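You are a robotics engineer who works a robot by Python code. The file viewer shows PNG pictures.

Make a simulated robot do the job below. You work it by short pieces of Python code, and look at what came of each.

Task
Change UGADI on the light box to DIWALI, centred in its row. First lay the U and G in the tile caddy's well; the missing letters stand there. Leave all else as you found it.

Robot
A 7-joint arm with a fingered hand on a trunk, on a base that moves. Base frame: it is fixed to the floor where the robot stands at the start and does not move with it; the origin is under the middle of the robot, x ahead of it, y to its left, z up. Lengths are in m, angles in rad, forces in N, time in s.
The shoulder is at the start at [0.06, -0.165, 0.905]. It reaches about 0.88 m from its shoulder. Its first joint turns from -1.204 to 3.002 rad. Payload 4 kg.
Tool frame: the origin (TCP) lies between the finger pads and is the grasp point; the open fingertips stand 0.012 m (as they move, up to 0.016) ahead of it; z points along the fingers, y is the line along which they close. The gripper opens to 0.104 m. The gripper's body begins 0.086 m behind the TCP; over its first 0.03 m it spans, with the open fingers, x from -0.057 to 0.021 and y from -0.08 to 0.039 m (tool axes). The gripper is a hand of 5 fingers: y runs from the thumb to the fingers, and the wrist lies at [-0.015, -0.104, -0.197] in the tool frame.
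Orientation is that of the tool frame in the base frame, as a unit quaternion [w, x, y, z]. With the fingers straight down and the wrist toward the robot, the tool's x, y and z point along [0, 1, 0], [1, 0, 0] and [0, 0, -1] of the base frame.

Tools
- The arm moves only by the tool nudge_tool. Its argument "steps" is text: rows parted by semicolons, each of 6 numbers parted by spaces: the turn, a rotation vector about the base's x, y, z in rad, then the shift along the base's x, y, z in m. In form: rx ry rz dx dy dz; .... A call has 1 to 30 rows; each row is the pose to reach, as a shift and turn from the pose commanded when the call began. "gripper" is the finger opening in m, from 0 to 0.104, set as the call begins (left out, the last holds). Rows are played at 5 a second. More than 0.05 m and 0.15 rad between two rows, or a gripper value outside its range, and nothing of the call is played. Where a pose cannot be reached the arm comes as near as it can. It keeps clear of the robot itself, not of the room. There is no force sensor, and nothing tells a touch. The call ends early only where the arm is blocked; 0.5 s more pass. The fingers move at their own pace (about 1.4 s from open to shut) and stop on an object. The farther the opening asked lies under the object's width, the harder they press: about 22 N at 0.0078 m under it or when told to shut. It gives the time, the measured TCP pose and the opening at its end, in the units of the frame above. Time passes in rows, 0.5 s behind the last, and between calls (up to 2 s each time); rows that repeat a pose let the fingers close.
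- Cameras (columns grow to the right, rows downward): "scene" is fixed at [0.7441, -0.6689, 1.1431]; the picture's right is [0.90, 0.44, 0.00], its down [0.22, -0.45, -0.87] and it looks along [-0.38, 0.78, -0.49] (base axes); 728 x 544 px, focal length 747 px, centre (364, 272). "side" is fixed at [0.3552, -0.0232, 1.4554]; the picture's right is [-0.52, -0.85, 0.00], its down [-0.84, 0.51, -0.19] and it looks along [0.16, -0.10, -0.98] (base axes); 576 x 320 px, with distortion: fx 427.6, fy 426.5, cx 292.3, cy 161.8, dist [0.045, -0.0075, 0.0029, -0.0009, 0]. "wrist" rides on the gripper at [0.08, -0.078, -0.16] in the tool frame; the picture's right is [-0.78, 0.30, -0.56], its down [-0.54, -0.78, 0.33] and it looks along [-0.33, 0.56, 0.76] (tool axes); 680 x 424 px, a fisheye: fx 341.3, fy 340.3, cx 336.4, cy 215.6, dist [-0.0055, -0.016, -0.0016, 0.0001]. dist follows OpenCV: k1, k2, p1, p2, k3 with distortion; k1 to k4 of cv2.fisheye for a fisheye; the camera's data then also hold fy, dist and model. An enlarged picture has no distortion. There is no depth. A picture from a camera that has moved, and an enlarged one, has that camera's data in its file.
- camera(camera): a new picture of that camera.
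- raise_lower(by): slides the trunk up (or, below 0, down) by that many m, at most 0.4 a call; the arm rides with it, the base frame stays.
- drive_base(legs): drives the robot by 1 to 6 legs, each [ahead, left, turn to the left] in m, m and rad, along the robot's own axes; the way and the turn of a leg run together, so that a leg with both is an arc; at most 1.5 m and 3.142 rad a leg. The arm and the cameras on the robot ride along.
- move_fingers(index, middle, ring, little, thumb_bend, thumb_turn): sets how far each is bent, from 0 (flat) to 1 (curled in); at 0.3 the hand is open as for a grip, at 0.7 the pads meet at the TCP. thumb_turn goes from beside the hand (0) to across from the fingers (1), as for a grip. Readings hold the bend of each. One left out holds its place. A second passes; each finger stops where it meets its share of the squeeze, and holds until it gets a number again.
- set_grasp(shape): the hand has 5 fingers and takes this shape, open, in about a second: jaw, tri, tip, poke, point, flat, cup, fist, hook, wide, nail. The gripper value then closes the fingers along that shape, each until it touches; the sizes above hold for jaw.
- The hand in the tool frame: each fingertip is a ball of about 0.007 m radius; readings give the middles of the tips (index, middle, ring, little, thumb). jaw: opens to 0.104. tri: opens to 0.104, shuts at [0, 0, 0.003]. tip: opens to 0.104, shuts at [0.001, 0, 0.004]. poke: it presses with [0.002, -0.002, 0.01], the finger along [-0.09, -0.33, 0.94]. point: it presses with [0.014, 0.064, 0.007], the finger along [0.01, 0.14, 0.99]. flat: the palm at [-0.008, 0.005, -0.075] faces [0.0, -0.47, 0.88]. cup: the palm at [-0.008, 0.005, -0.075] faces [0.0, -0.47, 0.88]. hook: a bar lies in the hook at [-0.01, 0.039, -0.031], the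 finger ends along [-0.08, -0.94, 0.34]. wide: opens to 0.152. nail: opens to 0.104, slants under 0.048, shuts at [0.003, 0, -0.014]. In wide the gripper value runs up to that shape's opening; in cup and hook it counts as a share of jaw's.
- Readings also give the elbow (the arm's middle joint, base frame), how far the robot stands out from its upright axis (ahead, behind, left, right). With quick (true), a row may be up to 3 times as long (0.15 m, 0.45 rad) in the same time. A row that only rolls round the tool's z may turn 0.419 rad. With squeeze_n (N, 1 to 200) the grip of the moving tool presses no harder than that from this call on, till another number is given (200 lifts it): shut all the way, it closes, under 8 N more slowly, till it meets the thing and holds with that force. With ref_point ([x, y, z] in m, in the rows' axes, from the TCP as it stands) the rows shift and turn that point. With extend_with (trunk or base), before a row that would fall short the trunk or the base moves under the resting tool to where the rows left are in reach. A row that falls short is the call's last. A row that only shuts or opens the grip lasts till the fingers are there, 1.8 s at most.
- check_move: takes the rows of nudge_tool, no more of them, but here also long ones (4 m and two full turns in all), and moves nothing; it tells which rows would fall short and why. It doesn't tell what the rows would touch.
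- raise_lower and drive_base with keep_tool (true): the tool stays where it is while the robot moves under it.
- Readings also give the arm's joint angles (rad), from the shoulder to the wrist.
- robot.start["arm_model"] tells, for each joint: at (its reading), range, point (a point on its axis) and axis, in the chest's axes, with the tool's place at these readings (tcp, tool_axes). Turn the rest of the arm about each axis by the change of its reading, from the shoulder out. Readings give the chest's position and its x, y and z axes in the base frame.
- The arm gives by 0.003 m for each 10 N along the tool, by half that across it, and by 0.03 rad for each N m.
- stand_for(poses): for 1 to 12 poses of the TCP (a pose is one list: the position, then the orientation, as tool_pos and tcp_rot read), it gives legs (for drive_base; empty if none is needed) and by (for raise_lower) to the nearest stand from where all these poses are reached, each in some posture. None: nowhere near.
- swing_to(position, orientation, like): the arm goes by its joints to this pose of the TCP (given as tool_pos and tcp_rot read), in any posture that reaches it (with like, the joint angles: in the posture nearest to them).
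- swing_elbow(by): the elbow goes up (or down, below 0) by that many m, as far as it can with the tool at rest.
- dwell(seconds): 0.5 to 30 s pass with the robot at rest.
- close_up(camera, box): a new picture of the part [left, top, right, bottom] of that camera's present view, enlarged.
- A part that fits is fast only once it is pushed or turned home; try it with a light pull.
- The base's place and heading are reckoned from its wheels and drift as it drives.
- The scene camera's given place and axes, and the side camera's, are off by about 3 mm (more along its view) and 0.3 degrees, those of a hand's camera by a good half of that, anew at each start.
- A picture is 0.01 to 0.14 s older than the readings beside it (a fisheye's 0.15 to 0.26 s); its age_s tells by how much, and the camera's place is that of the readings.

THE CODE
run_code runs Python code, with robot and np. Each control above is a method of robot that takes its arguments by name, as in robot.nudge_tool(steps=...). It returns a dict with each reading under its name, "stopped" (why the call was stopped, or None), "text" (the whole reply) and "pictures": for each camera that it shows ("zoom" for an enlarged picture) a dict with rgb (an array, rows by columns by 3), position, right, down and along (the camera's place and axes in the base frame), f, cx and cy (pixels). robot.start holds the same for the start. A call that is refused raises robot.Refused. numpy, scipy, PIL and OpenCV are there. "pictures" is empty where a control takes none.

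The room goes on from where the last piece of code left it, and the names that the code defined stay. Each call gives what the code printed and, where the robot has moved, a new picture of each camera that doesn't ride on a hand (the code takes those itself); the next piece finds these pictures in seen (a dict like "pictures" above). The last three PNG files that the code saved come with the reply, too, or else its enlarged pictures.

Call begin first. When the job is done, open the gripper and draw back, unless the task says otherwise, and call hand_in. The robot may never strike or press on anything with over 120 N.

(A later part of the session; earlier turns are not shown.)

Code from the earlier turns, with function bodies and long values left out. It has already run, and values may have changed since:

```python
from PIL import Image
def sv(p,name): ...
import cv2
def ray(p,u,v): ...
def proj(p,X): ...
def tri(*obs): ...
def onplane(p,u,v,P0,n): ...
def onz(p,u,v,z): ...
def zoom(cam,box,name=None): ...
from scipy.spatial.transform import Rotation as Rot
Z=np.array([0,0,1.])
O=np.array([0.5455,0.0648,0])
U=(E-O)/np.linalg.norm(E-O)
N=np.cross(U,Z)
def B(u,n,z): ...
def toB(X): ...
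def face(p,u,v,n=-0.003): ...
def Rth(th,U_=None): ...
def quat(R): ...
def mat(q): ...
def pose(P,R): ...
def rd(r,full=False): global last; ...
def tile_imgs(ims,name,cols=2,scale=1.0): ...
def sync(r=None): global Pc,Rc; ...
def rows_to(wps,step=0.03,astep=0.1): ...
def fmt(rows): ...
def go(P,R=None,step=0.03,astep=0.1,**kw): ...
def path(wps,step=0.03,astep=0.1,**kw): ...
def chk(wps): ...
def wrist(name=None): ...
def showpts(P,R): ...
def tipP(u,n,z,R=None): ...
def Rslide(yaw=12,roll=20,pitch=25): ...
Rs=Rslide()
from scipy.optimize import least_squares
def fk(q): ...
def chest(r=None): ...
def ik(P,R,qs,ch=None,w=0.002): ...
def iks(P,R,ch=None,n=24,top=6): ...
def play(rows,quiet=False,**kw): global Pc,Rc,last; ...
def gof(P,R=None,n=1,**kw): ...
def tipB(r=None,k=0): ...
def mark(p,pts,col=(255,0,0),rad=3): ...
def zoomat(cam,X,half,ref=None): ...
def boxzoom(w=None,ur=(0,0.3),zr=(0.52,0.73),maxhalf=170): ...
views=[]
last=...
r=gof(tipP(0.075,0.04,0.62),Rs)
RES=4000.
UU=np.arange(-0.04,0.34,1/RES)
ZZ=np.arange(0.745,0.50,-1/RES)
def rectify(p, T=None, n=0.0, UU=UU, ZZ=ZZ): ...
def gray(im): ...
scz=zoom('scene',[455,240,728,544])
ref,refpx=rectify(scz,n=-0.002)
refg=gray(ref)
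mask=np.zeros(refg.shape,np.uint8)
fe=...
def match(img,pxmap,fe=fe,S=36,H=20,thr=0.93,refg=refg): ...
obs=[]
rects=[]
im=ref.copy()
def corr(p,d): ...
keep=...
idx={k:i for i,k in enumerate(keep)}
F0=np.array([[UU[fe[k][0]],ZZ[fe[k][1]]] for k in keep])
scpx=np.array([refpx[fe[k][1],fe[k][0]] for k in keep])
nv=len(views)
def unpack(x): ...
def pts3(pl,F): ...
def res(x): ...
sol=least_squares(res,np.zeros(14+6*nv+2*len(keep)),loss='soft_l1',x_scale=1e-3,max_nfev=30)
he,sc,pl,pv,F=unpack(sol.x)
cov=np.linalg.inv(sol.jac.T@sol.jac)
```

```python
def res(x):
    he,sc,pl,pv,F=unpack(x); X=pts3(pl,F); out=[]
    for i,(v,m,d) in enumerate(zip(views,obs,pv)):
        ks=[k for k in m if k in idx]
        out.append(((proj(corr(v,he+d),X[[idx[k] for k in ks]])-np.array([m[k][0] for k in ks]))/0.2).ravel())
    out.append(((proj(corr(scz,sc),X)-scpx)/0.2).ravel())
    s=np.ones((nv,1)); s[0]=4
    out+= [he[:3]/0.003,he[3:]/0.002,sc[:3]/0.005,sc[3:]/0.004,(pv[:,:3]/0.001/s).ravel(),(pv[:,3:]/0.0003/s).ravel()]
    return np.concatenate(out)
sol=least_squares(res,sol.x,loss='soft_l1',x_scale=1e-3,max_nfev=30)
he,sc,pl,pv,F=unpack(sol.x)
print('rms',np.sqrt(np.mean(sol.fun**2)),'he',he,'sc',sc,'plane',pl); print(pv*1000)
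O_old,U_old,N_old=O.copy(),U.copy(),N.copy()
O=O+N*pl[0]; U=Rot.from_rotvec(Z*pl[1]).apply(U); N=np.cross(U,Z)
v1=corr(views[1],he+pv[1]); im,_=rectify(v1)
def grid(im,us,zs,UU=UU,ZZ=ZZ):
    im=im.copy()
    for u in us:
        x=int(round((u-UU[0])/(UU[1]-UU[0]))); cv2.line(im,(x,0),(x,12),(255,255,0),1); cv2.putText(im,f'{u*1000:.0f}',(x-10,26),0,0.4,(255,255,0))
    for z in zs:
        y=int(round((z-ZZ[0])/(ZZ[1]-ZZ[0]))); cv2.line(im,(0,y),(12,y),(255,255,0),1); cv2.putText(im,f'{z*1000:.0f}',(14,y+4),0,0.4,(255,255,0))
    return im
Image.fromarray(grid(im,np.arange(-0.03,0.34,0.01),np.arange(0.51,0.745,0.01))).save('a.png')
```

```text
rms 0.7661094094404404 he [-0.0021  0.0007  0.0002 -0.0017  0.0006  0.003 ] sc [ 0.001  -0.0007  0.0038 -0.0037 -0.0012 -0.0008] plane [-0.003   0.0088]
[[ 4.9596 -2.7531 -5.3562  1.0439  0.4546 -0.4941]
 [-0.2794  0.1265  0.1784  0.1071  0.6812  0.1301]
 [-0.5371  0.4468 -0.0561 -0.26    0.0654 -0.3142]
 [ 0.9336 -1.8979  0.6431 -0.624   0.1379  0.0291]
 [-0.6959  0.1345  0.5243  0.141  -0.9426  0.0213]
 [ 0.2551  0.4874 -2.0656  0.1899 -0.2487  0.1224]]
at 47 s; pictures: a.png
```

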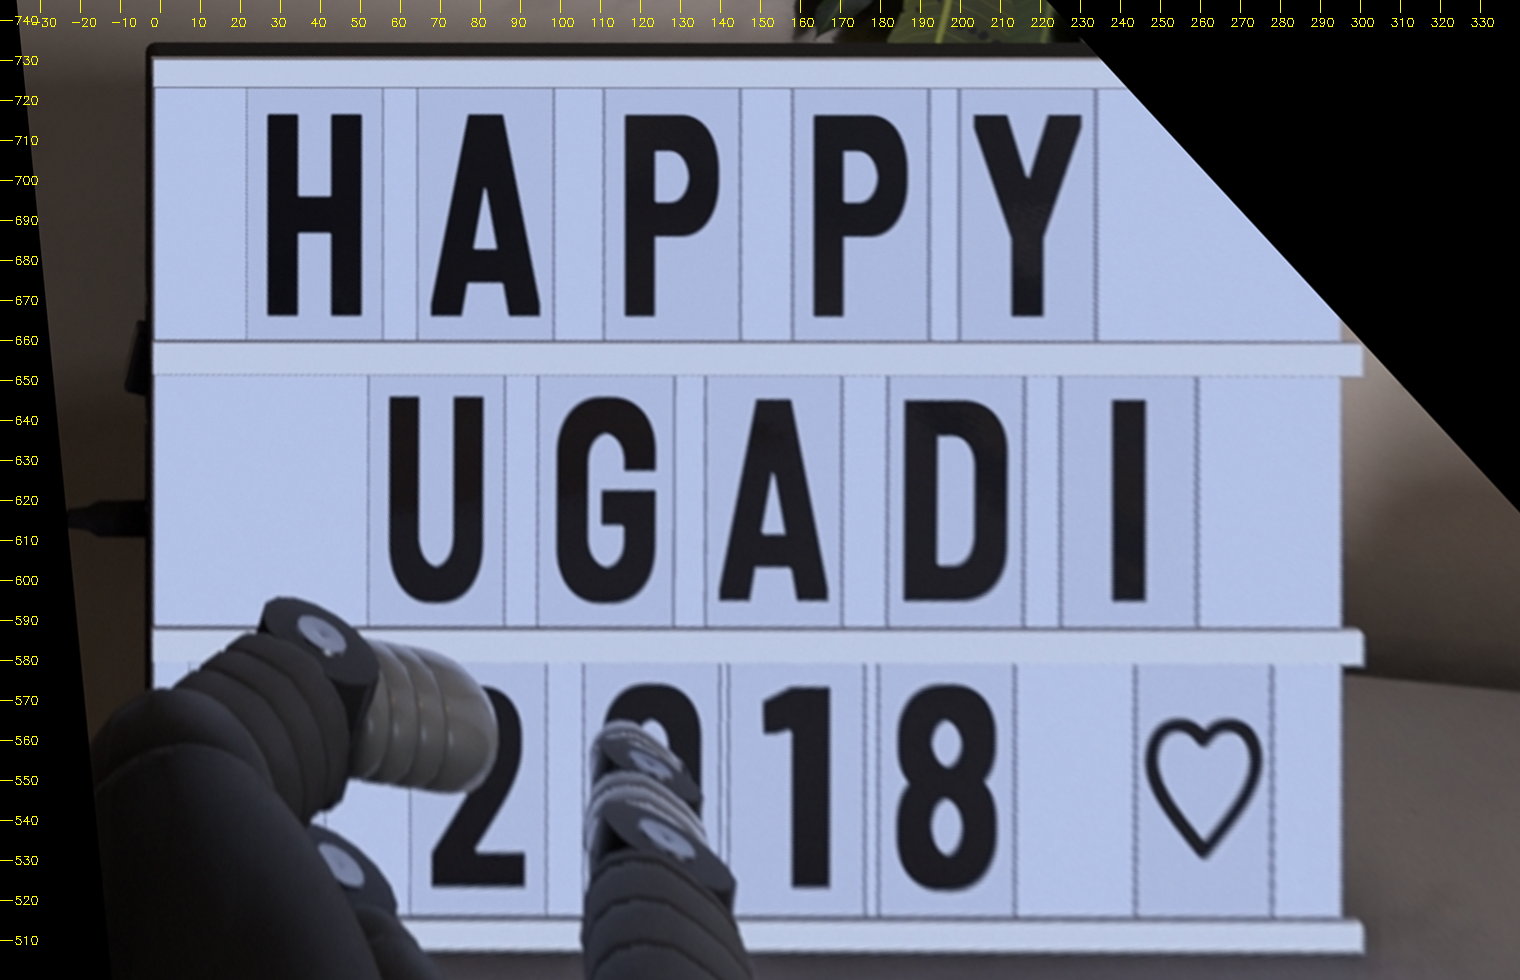

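```python
O=O-0.002*U; F[:,0]+=0.002
O_ref,U_ref,N_ref=O.copy(),U.copy(),N.copy()
ref,refpx=rectify(corr(scz,sc)); refg=gray(ref)
FE=np.c_[(F[:,0]-UU[0])*RES,(ZZ[0]-F[:,1])*RES].round().astype(int); FX=np.c_[UU[FE[:,0]],ZZ[FE[:,1]]]
static=(FX[:,1]>0.66)|(FX[:,1]<0.58)
def boxshift(base=None):
    z=zoom('scene',[480,240,700,404]); g=gray(z['rgb'])
    if base is None: return g
    out=[]
    for (x0,y0,x1,y1) in [(80,110,190,300),(480,290,700,480)]:
        a=base[y0:y1,x0:x1];b=g[y0:y1,x0:x1]
        W=np.eye(2,3,dtype=np.float32)
        try:
            cc,W=cv2.findTransformECC(a,b,W,cv2.MOTION_TRANSLATION,(3,50,1e-5),None,5); out.append(np.round(W[:,2]*0.35,2))
        except Exception as e: out.append(None)
    return out
base=boxshift()
sync(); r=gof(tipP(0.073,0.016,0.620),Rs); print(tipB(),boxshift(base))
for i in range(9):
    r=go(Pc-0.001*N,quiet=True); s=boxshift(base); print(i,toB(r['tool_pos']),tipB(),r['fingertips'][0],s)
    if max(np.abs(s[0]).max(),np.abs(s[1]).max())>0.15: break
tp=B(*tipB())
za=zoomat('scene',tp,61); zb=zoomat('side',tp,48); zc=zoomat('wrist',tp,57)
tile_imgs([za['rgb'],zb['rgb'],zc['rgb']],'a.png',3,0.8)
```

```text
t=47.9 B=[-0.0099  0.0255  0.6451] err(mm u,n,z)=[0.8 1.8 1. ] aerr=0.002 gap=0.0404
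[0.0734 0.0176 0.6215] [array([-0.  ,  0.01], dtype=float32), array([-0.,  0.], dtype=float32)]
0 [-0.0093  0.0216  0.6455] [0.0739 0.0137 0.6219] [0.0095, 0.0854, -0.0128] [array([-0.  ,  0.01], dtype=float32), array([-0.,  0.], dtype=float32)]
1 [-0.0093  0.0217  0.6455] [0.0739 0.0138 0.6219] [0.0095, 0.0854, -0.0128] [array([-0.  ,  0.01], dtype=float32), array([-0.,  0.], dtype=float32)]
2 [-0.0102  0.0215  0.6452] [0.073  0.0136 0.6216] [0.0095, 0.0854, -0.0128] [array([-0.  ,  0.01], dtype=float32), array([ 0., -0.], dtype=float32)]
3 [-0.0084  0.0193  0.6454] [0.0749 0.0115 0.6219] [0.0095, 0.0854, -0.0128] [array([-0.  ,  0.01], dtype=float32), array([ 0., -0.], dtype=float32)]
4 [-0.0083  0.0187  0.646 ] [0.075  0.0108 0.6224] [0.0095, 0.0854, -0.0128] [array([-0.  ,  0.01], dtype=float32), array([ 0., -0.], dtype=float32)]
5 [-0.0092  0.0171  0.646 ] [0.074  0.0092 0.6224] [0.0095, 0.0854, -0.0128] [array([-0.  ,  0.01], dtype=float32), array([-0., -0.], dtype=float32)]
6 [-0.0091  0.0167  0.6455] [0.0741 0.0088 0.6219] [0.0095, 0.0854, -0.0128] [array([-0.  ,  0.01], dtype=float32), array([-0., -0.], dtype=float32)]
7 [-0.0099  0.0154  0.6457] [0.0734 0.0075 0.6221] [0.0095, 0.0854, -0.0128] [array([-0.  ,  0.01], dtype=float32), array([-0., -0.], dtype=float32)]
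8 [-0.0097  0.0139  0.6463] [0.0735 0.006  0.6227] [0.0095, 0.0854, -0.0128] [array([-0.  ,  0.01], dtype=float32), array([ 0., -0.], dtype=float32)]
at 52 s; pictures: scene, side, a.png
```

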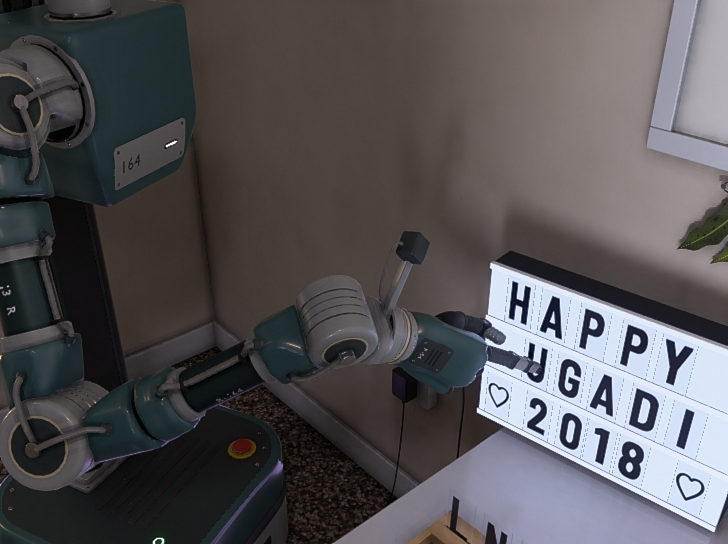

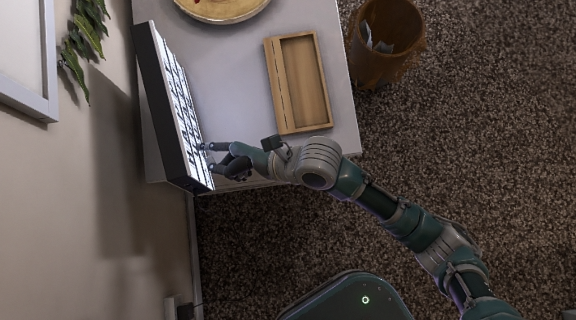

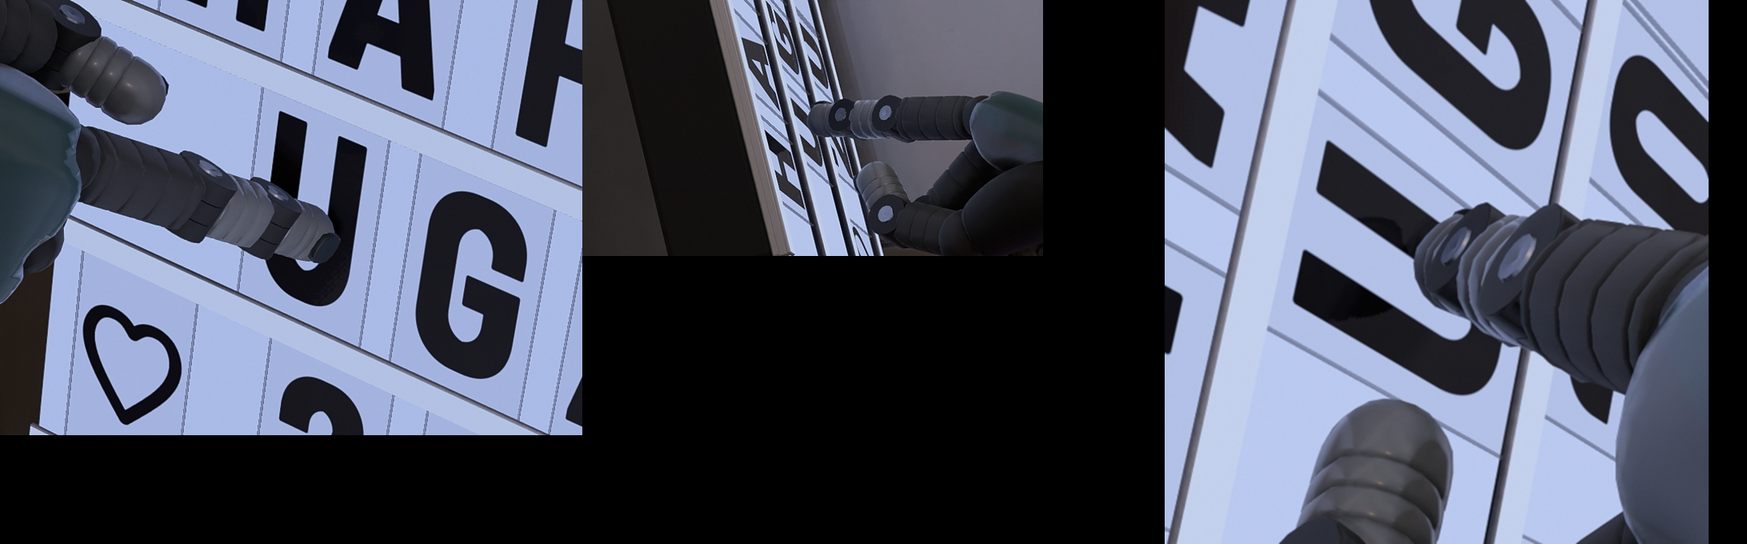

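```python
FB=[340,120,410,190]
def fimg(): return zoom('wrist',FB)
f0=fimg(); sv(f0,'b.png')
def fshift(f0,f1,roi):
    x0,y0,x1,y1=roi
    t=gray(f0['rgb'])[y0:y1,x0:x1]; w=gray(f1['rgb'])[y0-40:y1+40,x0-40:x1+40]
    m=cv2.matchTemplate(w,t,cv2.TM_CCOEFF_NORMED); _,mx,_,(j,i)=cv2.minMaxLoc(m)
    return (j-40,i-40,round(mx,2))
x,y=proj(f0,B(*tipB()))[0]; print(x,y,f0['f'])
roi=(int(x)-10,int(y)-70,int(x)+50,int(y)+10)
for i in range(3):
    r=go(Pc-0.001*N,quiet=True); s=boxshift(base); f1=fimg(); d=fshift(f0,f1,roi); print(i,tipB(),r['fingertips'][0],s,d)
    if max(np.abs(s[0]).max(),np.abs(s[1]).max())>0.15 or abs(d[0])+abs(d[1])>8: break
tile_imgs([f0['rgb'],f1['rgb']],'b.png')
```

```text
246.58852474636728 370.0637757818748 2536.7
0 [0.0742 0.0047 0.6219] [0.0095, 0.0854, -0.0128] [array([-0.  ,  0.01], dtype=float32), array([-0.,  0.], dtype=float32)] (0, 0, 0.99)
1 [0.0743 0.0044 0.6214] [0.0095, 0.0854, -0.0128] [array([-0.  ,  0.01], dtype=float32), array([-0.,  0.], dtype=float32)] (0, 0, 0.99)
2 [0.0758 0.0046 0.6204] [0.0095, 0.0879, -0.0141] [array([0., 0.], dtype=float32), array([ 0.  , -0.01], dtype=float32)] (2, 0, 0.97)
at 54 s; pictures: scene, side, b.png
```

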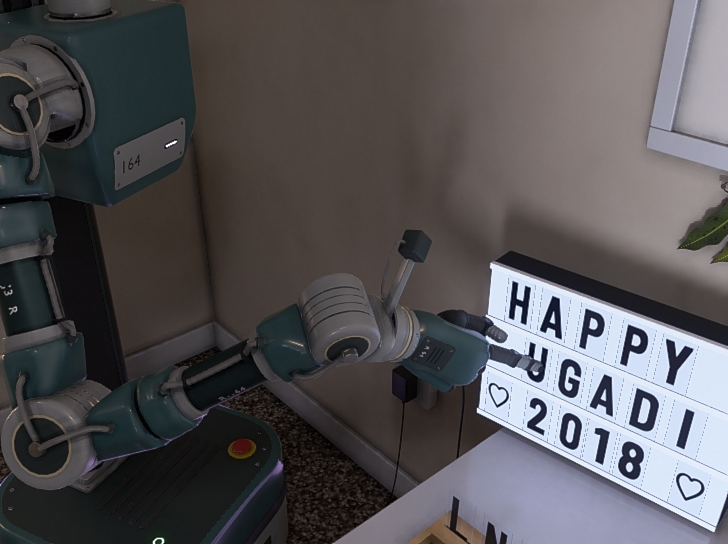

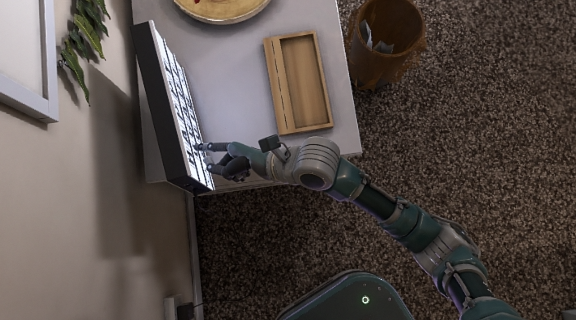

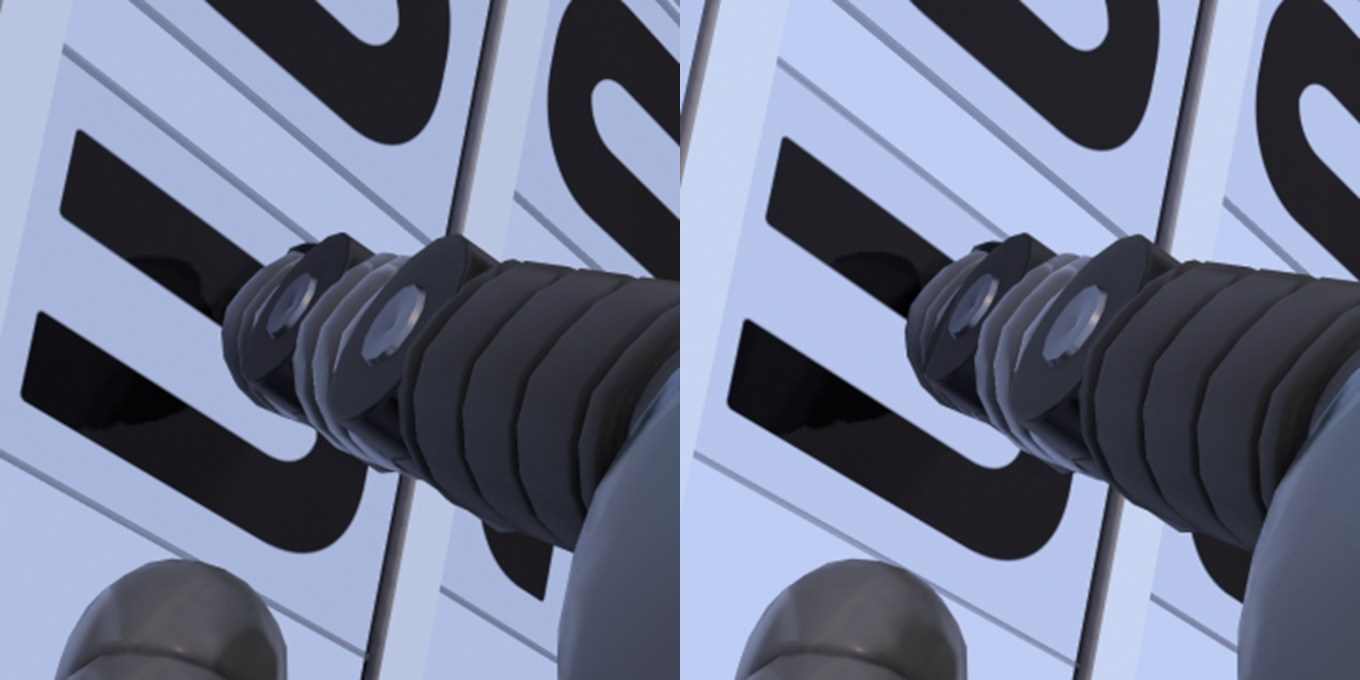

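```python
def rowview(name=None,box=[455,250,728,520]):
    z=zoom('scene',box); im,_=rectify(corr(z,sc))
    im=grid(im[int((ZZ[0]-0.675)*RES):int((ZZ[0]-0.57)*RES)],np.arange(-0.03,0.34,0.01),[])
    if name: Image.fromarray(im).save(name)
    return im
def st(tag=''):
    f1=fimg(); print(tag,'tip',tipB(),last['fingertips'][0],'box',boxshift(base),'fing',fshift(f0,f1,roi))
go(Pc-0.0007*N,quiet=True); st()
go(Pc-0.012*U,step=0.003,quiet=True); st()
rowview('a.png');
```

```text
tip [0.0742 0.0044 0.6236] [0.0089, 0.0846, -0.0129] box [array([ 2.17, -2.21], dtype=float32), array([ 2.01, -2.83], dtype=float32)] fing (-2, 10, 0.94)
 tip [0.0669 0.0048 0.6235] [0.0112, 0.0884, -0.0151] box [array([ 0.05, -0.03], dtype=float32), array([ 0.02, -0.01], dtype=float32)] fing (-2, -25, 0.87)
at 56 s; pictures: scene, side, a.png
```

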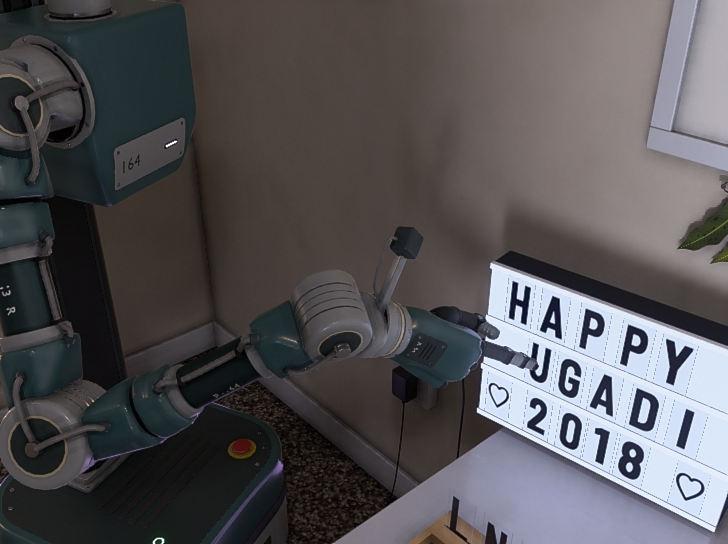

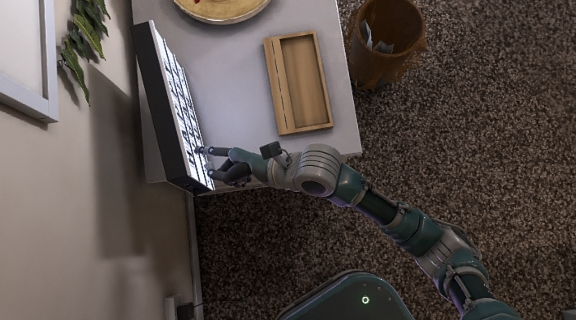

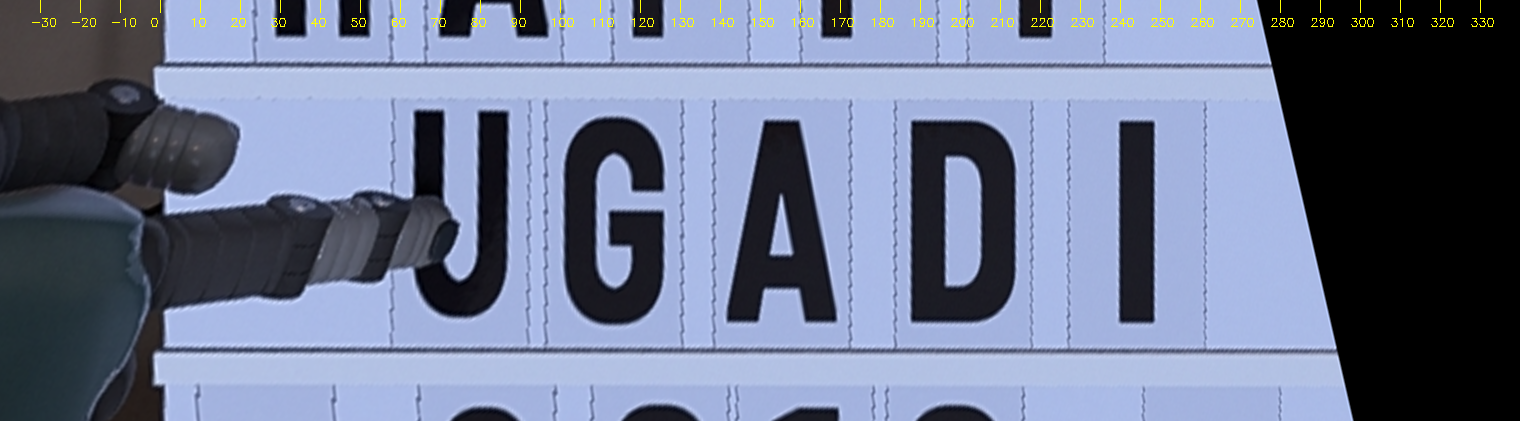

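```python
f1=fimg(); tp=B(*tipB())
za=zoomat('scene',tp,40); zb=zoomat('side',tp,30)
tile_imgs([f0['rgb'],f1['rgb'],za['rgb'],zb['rgb']],'b.png')
r=rd(robot.dwell(seconds=1),True); st()
```

```text
t=57.4 pos=[0.5217, 0.0628, 0.646] B=[-0.0205  0.0111  0.646 ] gap=0.0436 stopped=None
 bend=[0.04, 1.0, 1.0, 1.0, 1.0, 0.87] tips=[[0.0114, 0.0901, -0.0168], [-0.0097, -0.0069, -0.0569], [-0.024, -0.0098, -0.0629], [-0.0353, -0.0093, -0.0672], [0.0174, 0.0328, -0.0292]]
 q=[0.332, 0.318, -0.407, 1.911, 0.892, -1.103, 1.302] elbow=[0.184, -0.2619, 0.6058] base=[0.0014, 0.0001, -0.003] chest=[0.0018, -0.0011, 0.9067]
 tip [0.0689 0.0054 0.6236] [0.0114, 0.0901, -0.0168] box [array([ 0.05, -0.03], dtype=float32), array([ 0.02, -0.01], dtype=float32)] fing (13, -40, 0.69)
at 57 s; pictures: scene, side, b.png
```

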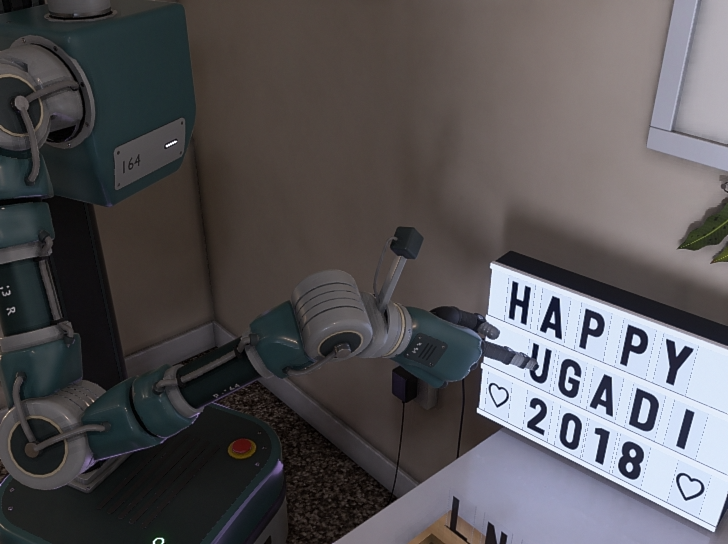

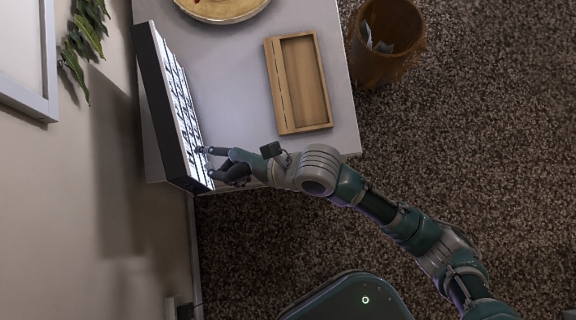

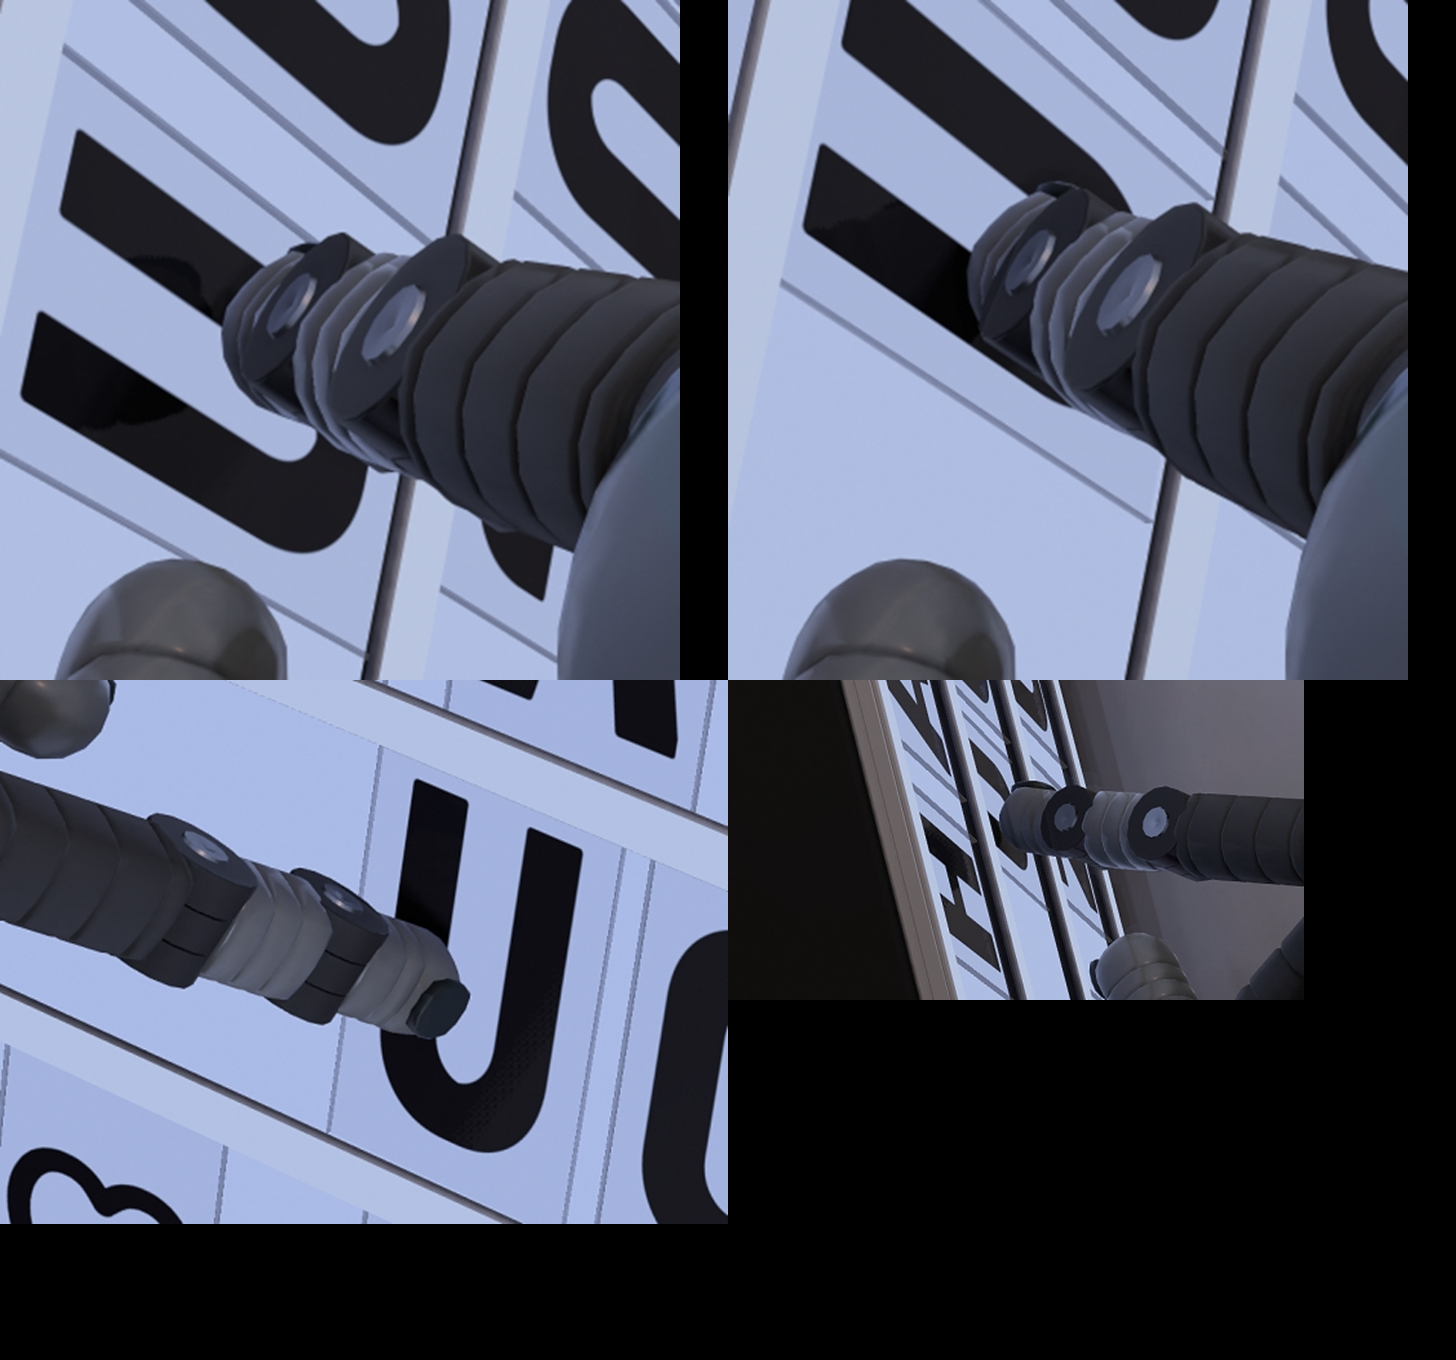

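```python
ims=[]
for i in range(3):
    last=robot.dwell(seconds=0.5); print(last['bend'],last['fingertips'][0],boxshift(base)); ims.append(fimg()['rgb'])
go(Pc+0.006*N,quiet=True); print(last['bend'],last['fingertips'][0],boxshift(base)); ims.append(fimg()['rgb'])
for i in range(2):
    last=robot.dwell(seconds=1); print(last['bend'],last['fingertips'][0],boxshift(base)); ims.append(fimg()['rgb'])
tile_imgs(ims,'b.png',3,0.7); rowview('a.png');
```

```text
[0.08, 1.0, 1.0, 1.0, 1.0, 0.87] [0.0091, 0.0874, -0.0136] [array([ 0.06, -0.04], dtype=float32), array([ 0.02, -0.02], dtype=float32)]
[0.04, 1.0, 1.0, 1.0, 1.0, 0.87] [0.0123, 0.0911, -0.018] [array([ 0.05, -0.03], dtype=float32), array([ 0.02, -0.02], dtype=float32)]
[0.08, 1.0, 1.0, 1.0, 1.0, 0.87] [0.0093, 0.0871, -0.0145] [array([ 0.06, -0.04], dtype=float32), array([ 0.02, -0.03], dtype=float32)]
[0.06, 1.0, 1.0, 1.0, 1.0, 0.87] [0.0103, 0.089, -0.0158] [array([ 0.05, -0.03], dtype=float32), array([ 0.02, -0.02], dtype=float32)]
[0.08, 1.0, 1.0, 1.0, 1.0, 0.87] [0.0096, 0.0872, -0.0142] [array([ 0.05, -0.03], dtype=float32), array([ 0.02, -0.02], dtype=float32)]
[0.08, 1.0, 1.0, 1.0, 1.0, 0.87] [0.0096, 0.0872, -0.0142] [array([ 0.05, -0.03], dtype=float32), array([ 0.02, -0.02], dtype=float32)]
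at 62 s; pictures: scene, side, b.png, a.png
```

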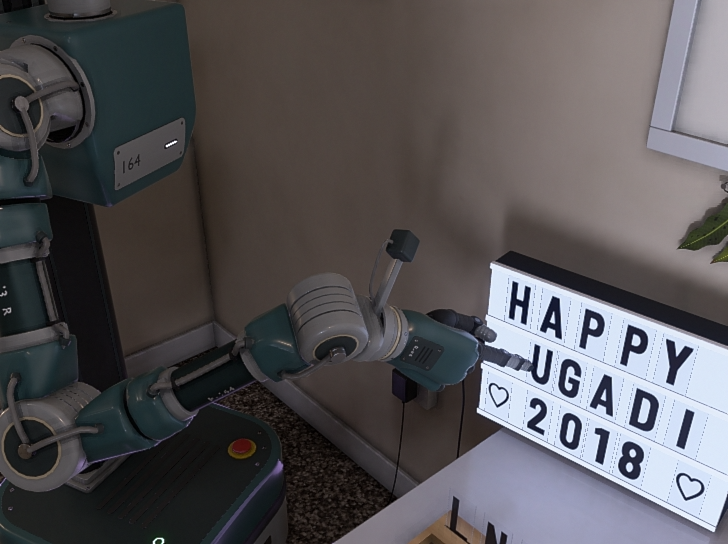

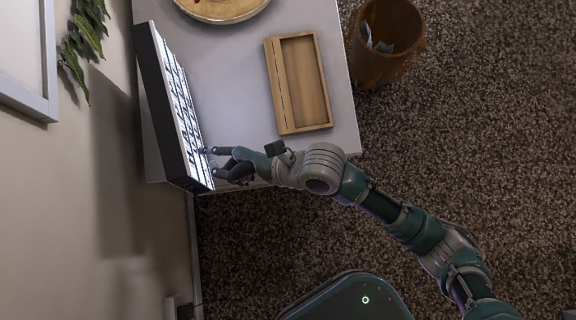

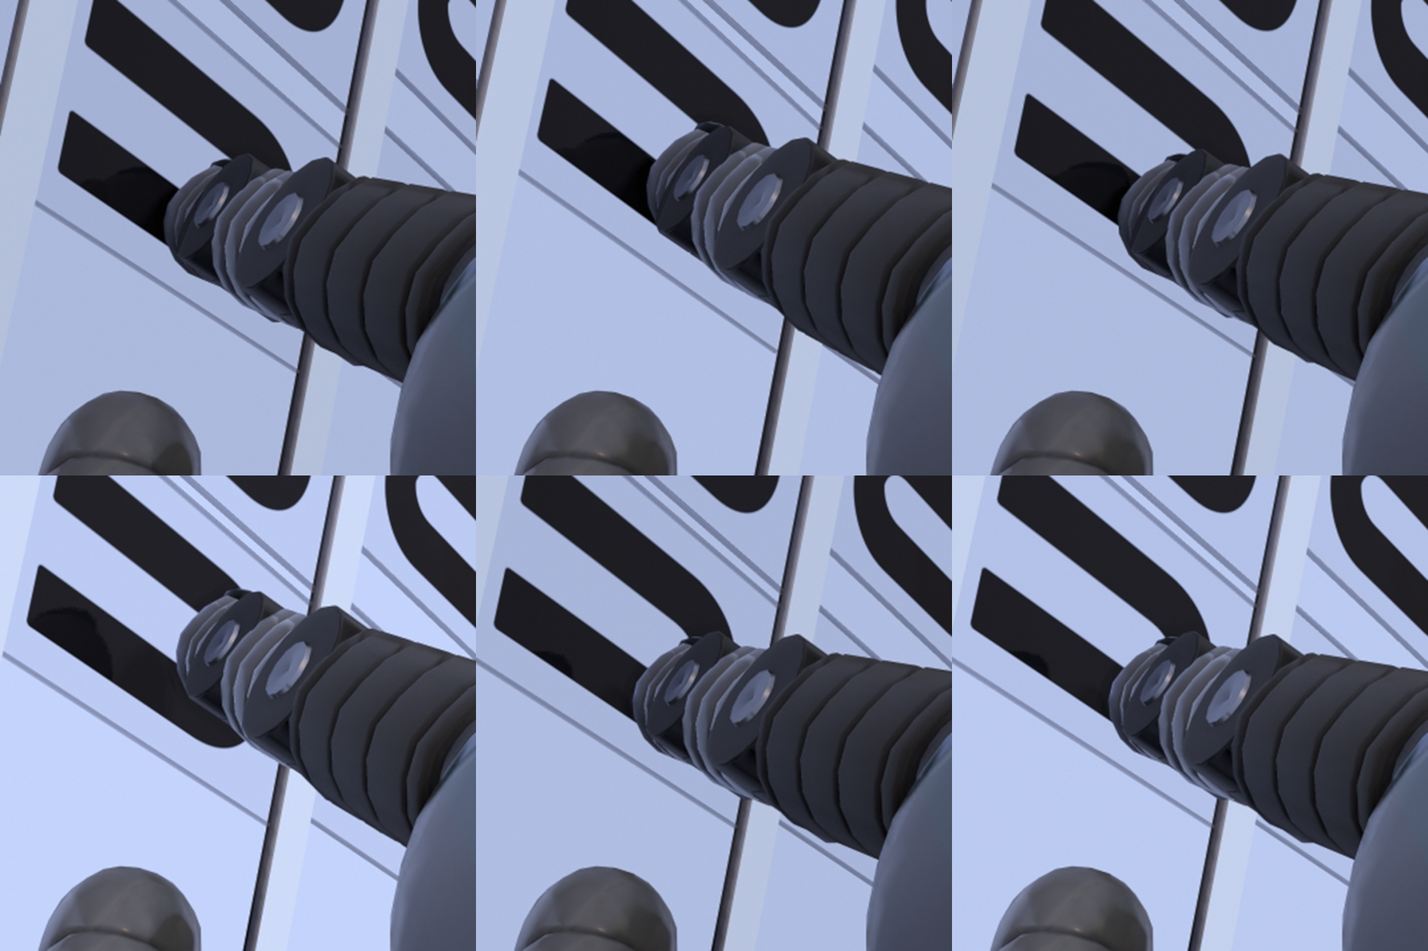

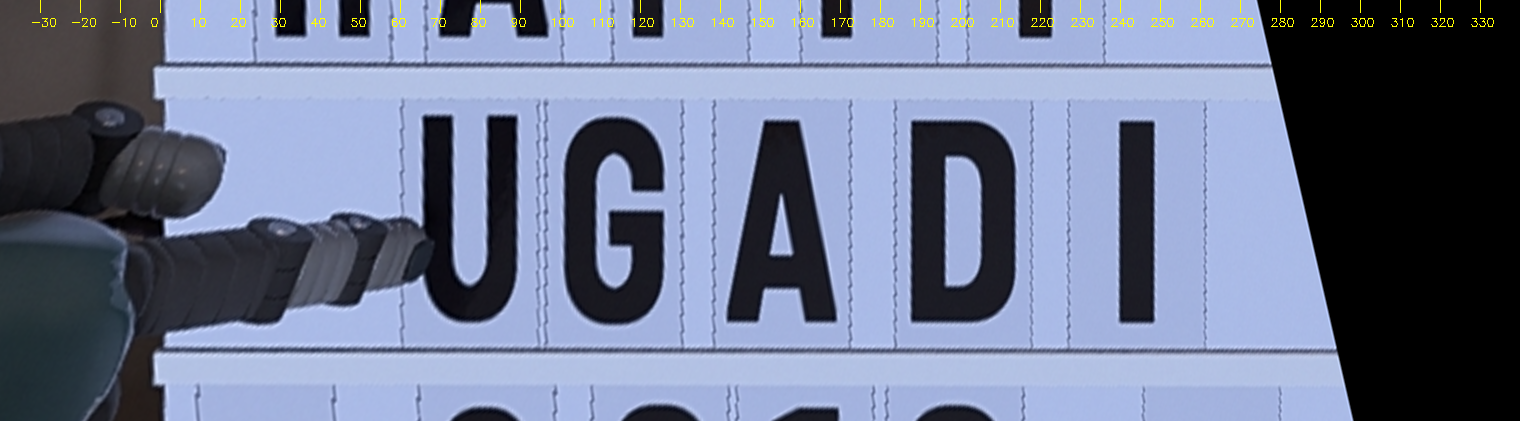

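```python
go(Pc+0.045*N)
r=rd(robot.set_grasp(shape='point'),True); r=rd(robot.dwell(seconds=1.5),True)
TIP=np.array([0.0135,0.0605,0.002])
sync(); r=gof(tipP(0.080,0.014,0.618),Rs); print(tipB())
w=wrist(); x,y=proj(w,B(*tipB()))[0]; FB=[x-35,y-35,x+35,y+35]
f0=fimg(); x,y=proj(corr(f0,he),B(*tipB()))[0]; roi=(int(x)-10,int(y)-50,int(x)+70,int(y)+30)
im=f0['rgb'].copy(); cv2.rectangle(im,roi[:2],roi[2:],(255,0,0)); Image.fromarray(im).save('b.png'); rowview('a.png');
```

```text
t=62.5 B=[-0.0205  0.0634  0.6462] err(mm u,n,z)=[2.2 1.4 2.1] aerr=0.005 gap=0.041
t=63.4 pos=[0.5085, 0.0127, 0.646] B=[-0.0205  0.0629  0.646 ] gap=0.0 stopped=None
 bend=[0.29, 1.0, 1.0, 1.0, 1.0, 0.88] tips=[[0.0147, 0.0633, -0.0004], [-0.0097, -0.0069, -0.0569], [-0.024, -0.0098, -0.0629], [-0.0353, -0.0093, -0.0672], [0.0169, 0.0309, -0.0273]]
 q=[0.265, 0.426, -0.319, 1.965, 1.014, -1.105, 1.244] elbow=[0.1597, -0.2979, 0.6085] base=[0.0014, 0.0001, -0.003] chest=[0.0017, -0.0014, 0.9067]
t=64.9 pos=[0.5085, 0.0127, 0.646] B=[-0.0205  0.0629  0.646 ] gap=0.0 stopped=None
 bend=[0.29, 1.0, 1.0, 1.0, 1.0, 0.88] tips=[[0.0147, 0.0633, -0.0004], [-0.0097, -0.0069, -0.0569], [-0.024, -0.0098, -0.0629], [-0.0353, -0.0093, -0.0672], [0.0169, 0.0309, -0.0273]]
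 q=[0.265, 0.426, -0.319, 1.965, 1.014, -1.105, 1.244] elbow=[0.1597, -0.2979, 0.6085] base=[0.0014, 0.0001, -0.003] chest=[0.0017, -0.0014, 0.9067]
t=66.2 B=[0.0231 0.0339 0.6332] err(mm u,n,z)=[0.5 1.5 0.8] aerr=0.002 gap=0.0
[0.0842 0.0167 0.6193]
at 66 s; pictures: scene, side, b.png, a.png
```

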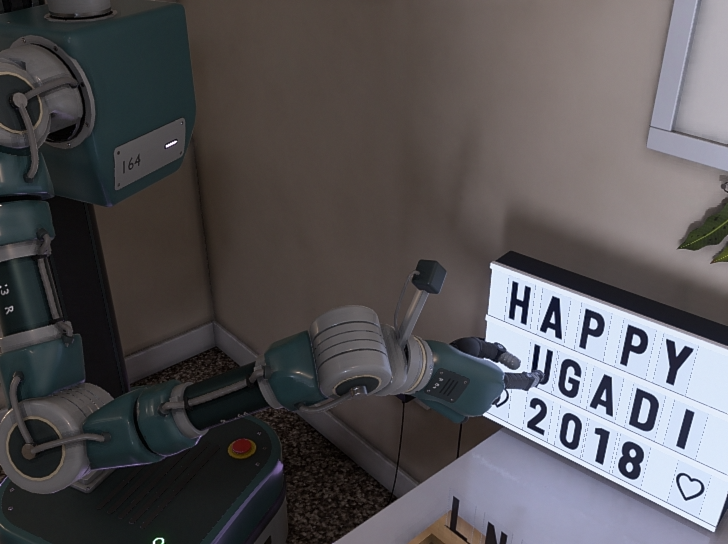

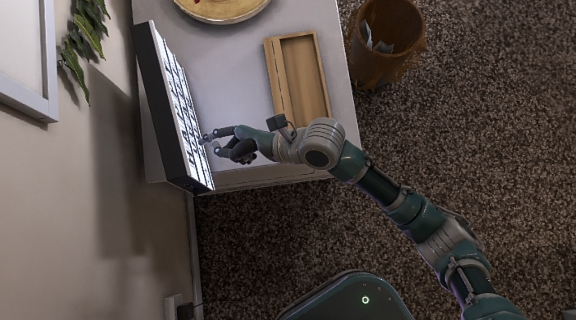

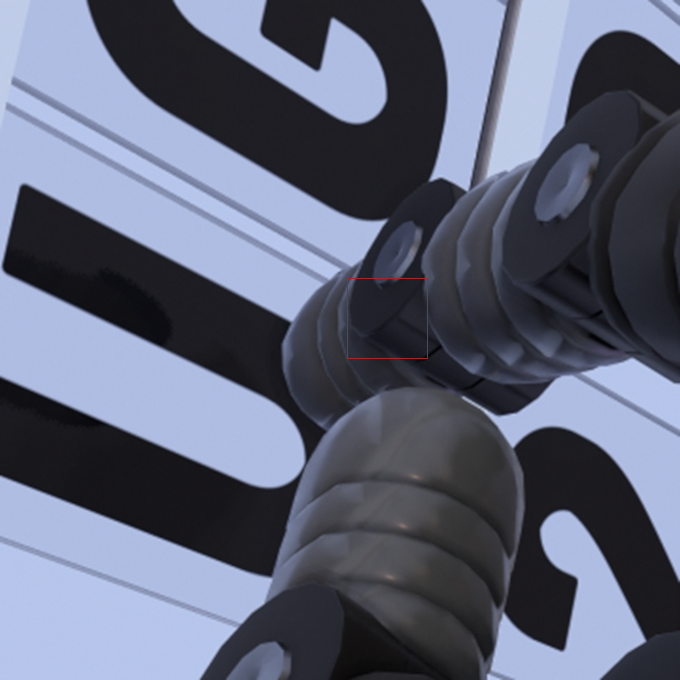

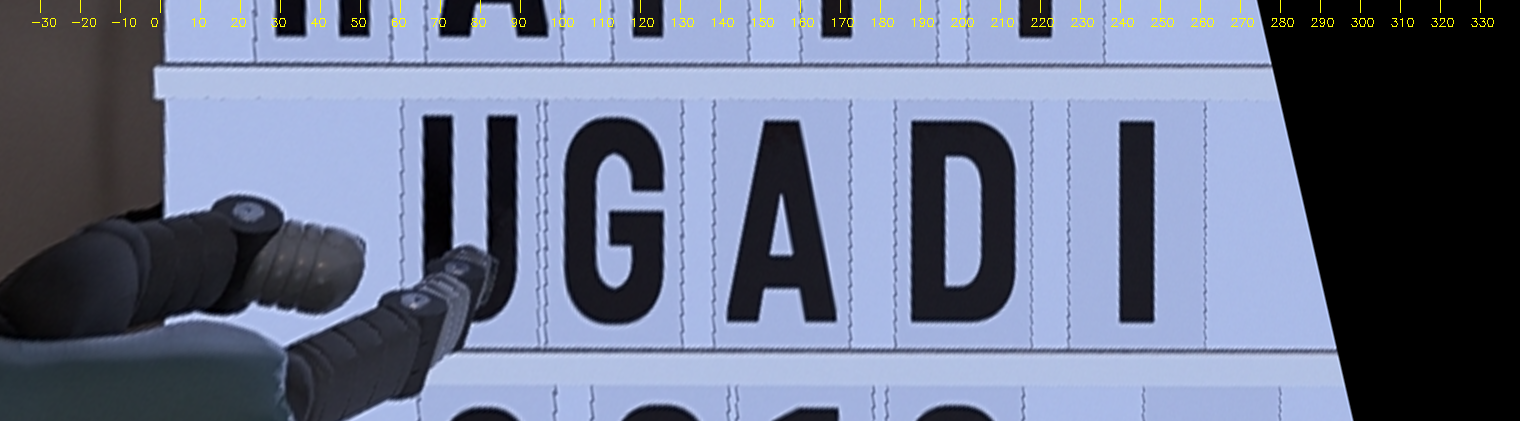

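```python
TIP=np.array([0.0145,0.0628,0.0])
Rs=Rslide(-3,20,25)
sync(); r=gof(tipP(0.081,0.013,0.620),Rs); print(tipB())
roi=(370,215,430,295)
base=boxshift()
def mag(s): return max(np.abs(a).max() if a is not None else 9 for a in s)
for i in range(11):
    r=go(Pc-0.001*N,quiet=True); s=boxshift(base); d=fshift(f0,fimg(),roi); print(i,tipB(),r['fingertips'][0],s,d)
    if mag(s)>0.15 or abs(d[0])+abs(d[1])>8: break
sv(fimg(),'b.png'); rowview('a.png');
```

```text
t=67.8 B=[0.018  0.0166 0.626 ] err(mm u,n,z)=[ 0.9  0.4 -1.8] aerr=0.005 gap=0.0
[0.0825 0.0136 0.6186]
0 [0.0825 0.0137 0.6188] [0.0147, 0.0633, -0.0004] [array([-0.,  0.], dtype=float32), array([-0.,  0.], dtype=float32)] (13, -19, 0.49)
at 68 s; pictures: scene, side, b.png, a.png
```

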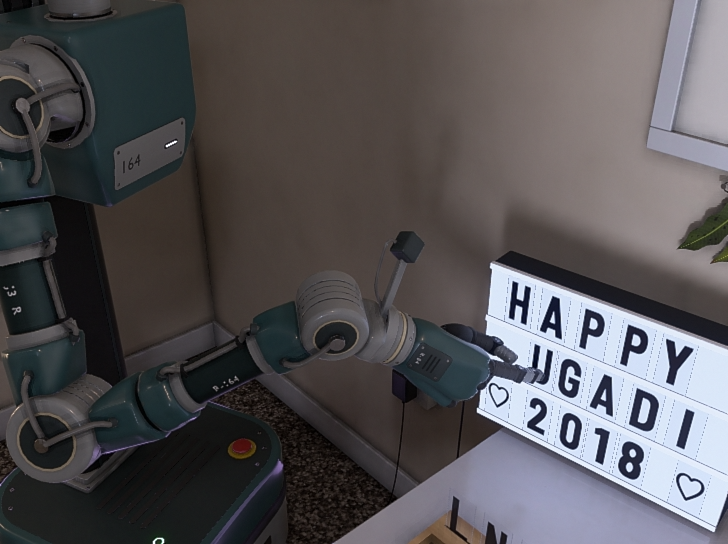

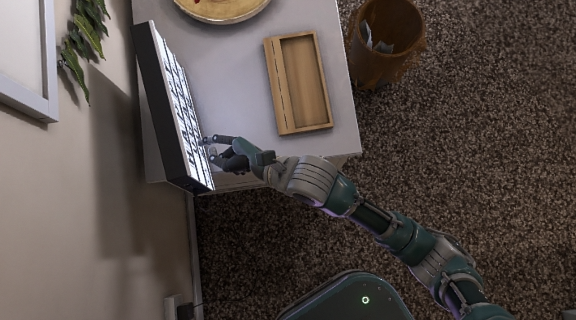

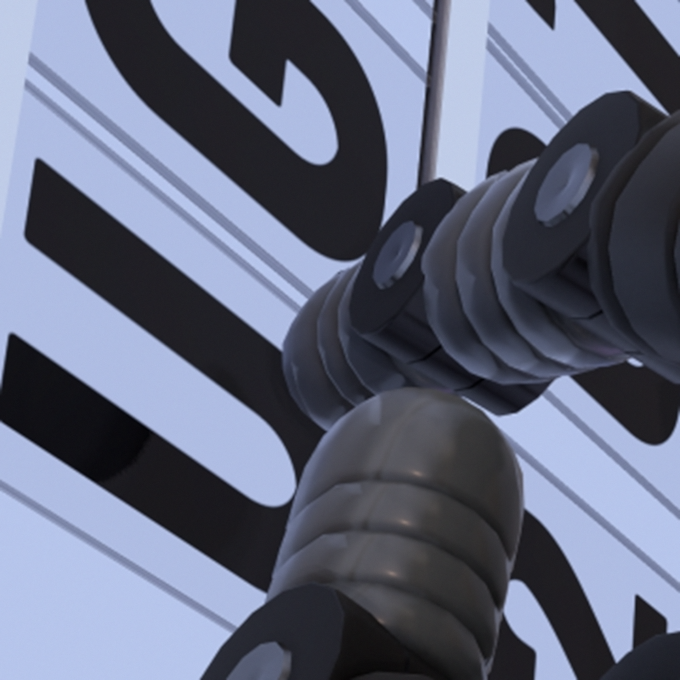

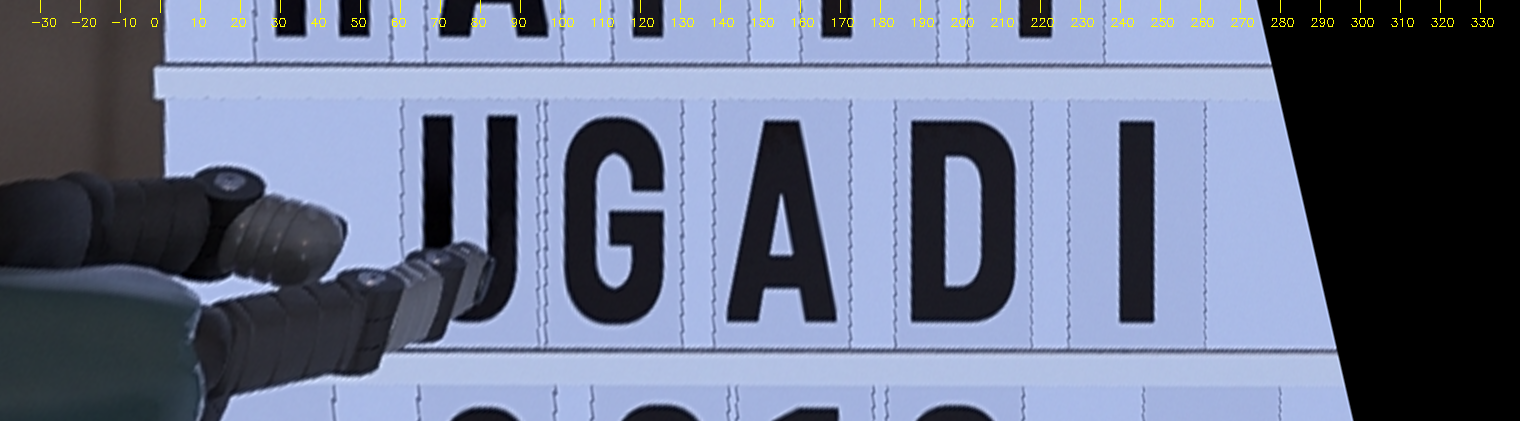

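```python
f0=fimg(); roi=(535,150,605,235)
go(Pc-0.002*U+0.001*Z,quiet=True)
for i in range(11):
    r=go(Pc-0.001*N,quiet=True); s=boxshift(base); d=fshift(f0,fimg(),roi); print(i,tipB(),r['fingertips'][0],s,d)
    if mag(s)>0.15 or abs(d[0])+abs(d[1])>8: break
sv(fimg(),'b.png'); rowview('a.png');
```

```text
0 [0.0792 0.0126 0.6189] [0.0147, 0.0633, -0.0004] [array([-0.,  0.], dtype=float32), array([-0.,  0.], dtype=float32)] (0, 0, 1.0)
1 [0.0793 0.0121 0.6192] [0.0147, 0.0633, -0.0004] [array([-0., -0.], dtype=float32), array([-0.,  0.], dtype=float32)] (0, 0, 1.0)
2 [0.081  0.0091 0.6187] [0.0147, 0.0633, -0.0004] [array([-0.,  0.], dtype=float32), array([-0.,  0.], dtype=float32)] (0, 0, 0.99)
3 [0.0801 0.0088 0.6193] [0.0147, 0.0633, -0.0004] [array([-0.,  0.], dtype=float32), array([-0.,  0.], dtype=float32)] (0, 0, 0.99)
4 [0.081 0.009 0.619] [0.0147, 0.0633, -0.0004] [array([-0.,  0.], dtype=float32), array([-0.,  0.], dtype=float32)] (0, 0, 0.99)
5 [0.0812 0.006  0.6189] [0.0147, 0.0633, -0.0004] [array([-0.,  0.], dtype=float32), array([0., 0.], dtype=float32)] (2, -1, 0.87)
6 [0.0806 0.0063 0.62  ] [0.0147, 0.0633, -0.0004] [array([-0.,  0.], dtype=float32), array([-0.,  0.], dtype=float32)] (1, 0, 0.85)
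7 [0.0808 0.0059 0.6197] [0.0147, 0.0633, -0.0004] [array([-0.,  0.], dtype=float32), array([-0.,  0.], dtype=float32)] (1, 1, 0.83)
8 [0.0815 0.0056 0.6186] [0.0147, 0.0633, -0.0004] [array([ 0.01, -0.01], dtype=float32), array([ 0.01, -0.01], dtype=float32)] (2, 1, 0.82)
9 [0.0799 0.0053 0.619 ] [0.0139, 0.0628, -0.001] [array([ 1.87, -1.9 ], dtype=float32), array([ 1.73, -2.43], dtype=float32)] (7, -8, 0.81)
at 75 s; pictures: scene, side, b.png, a.png
```

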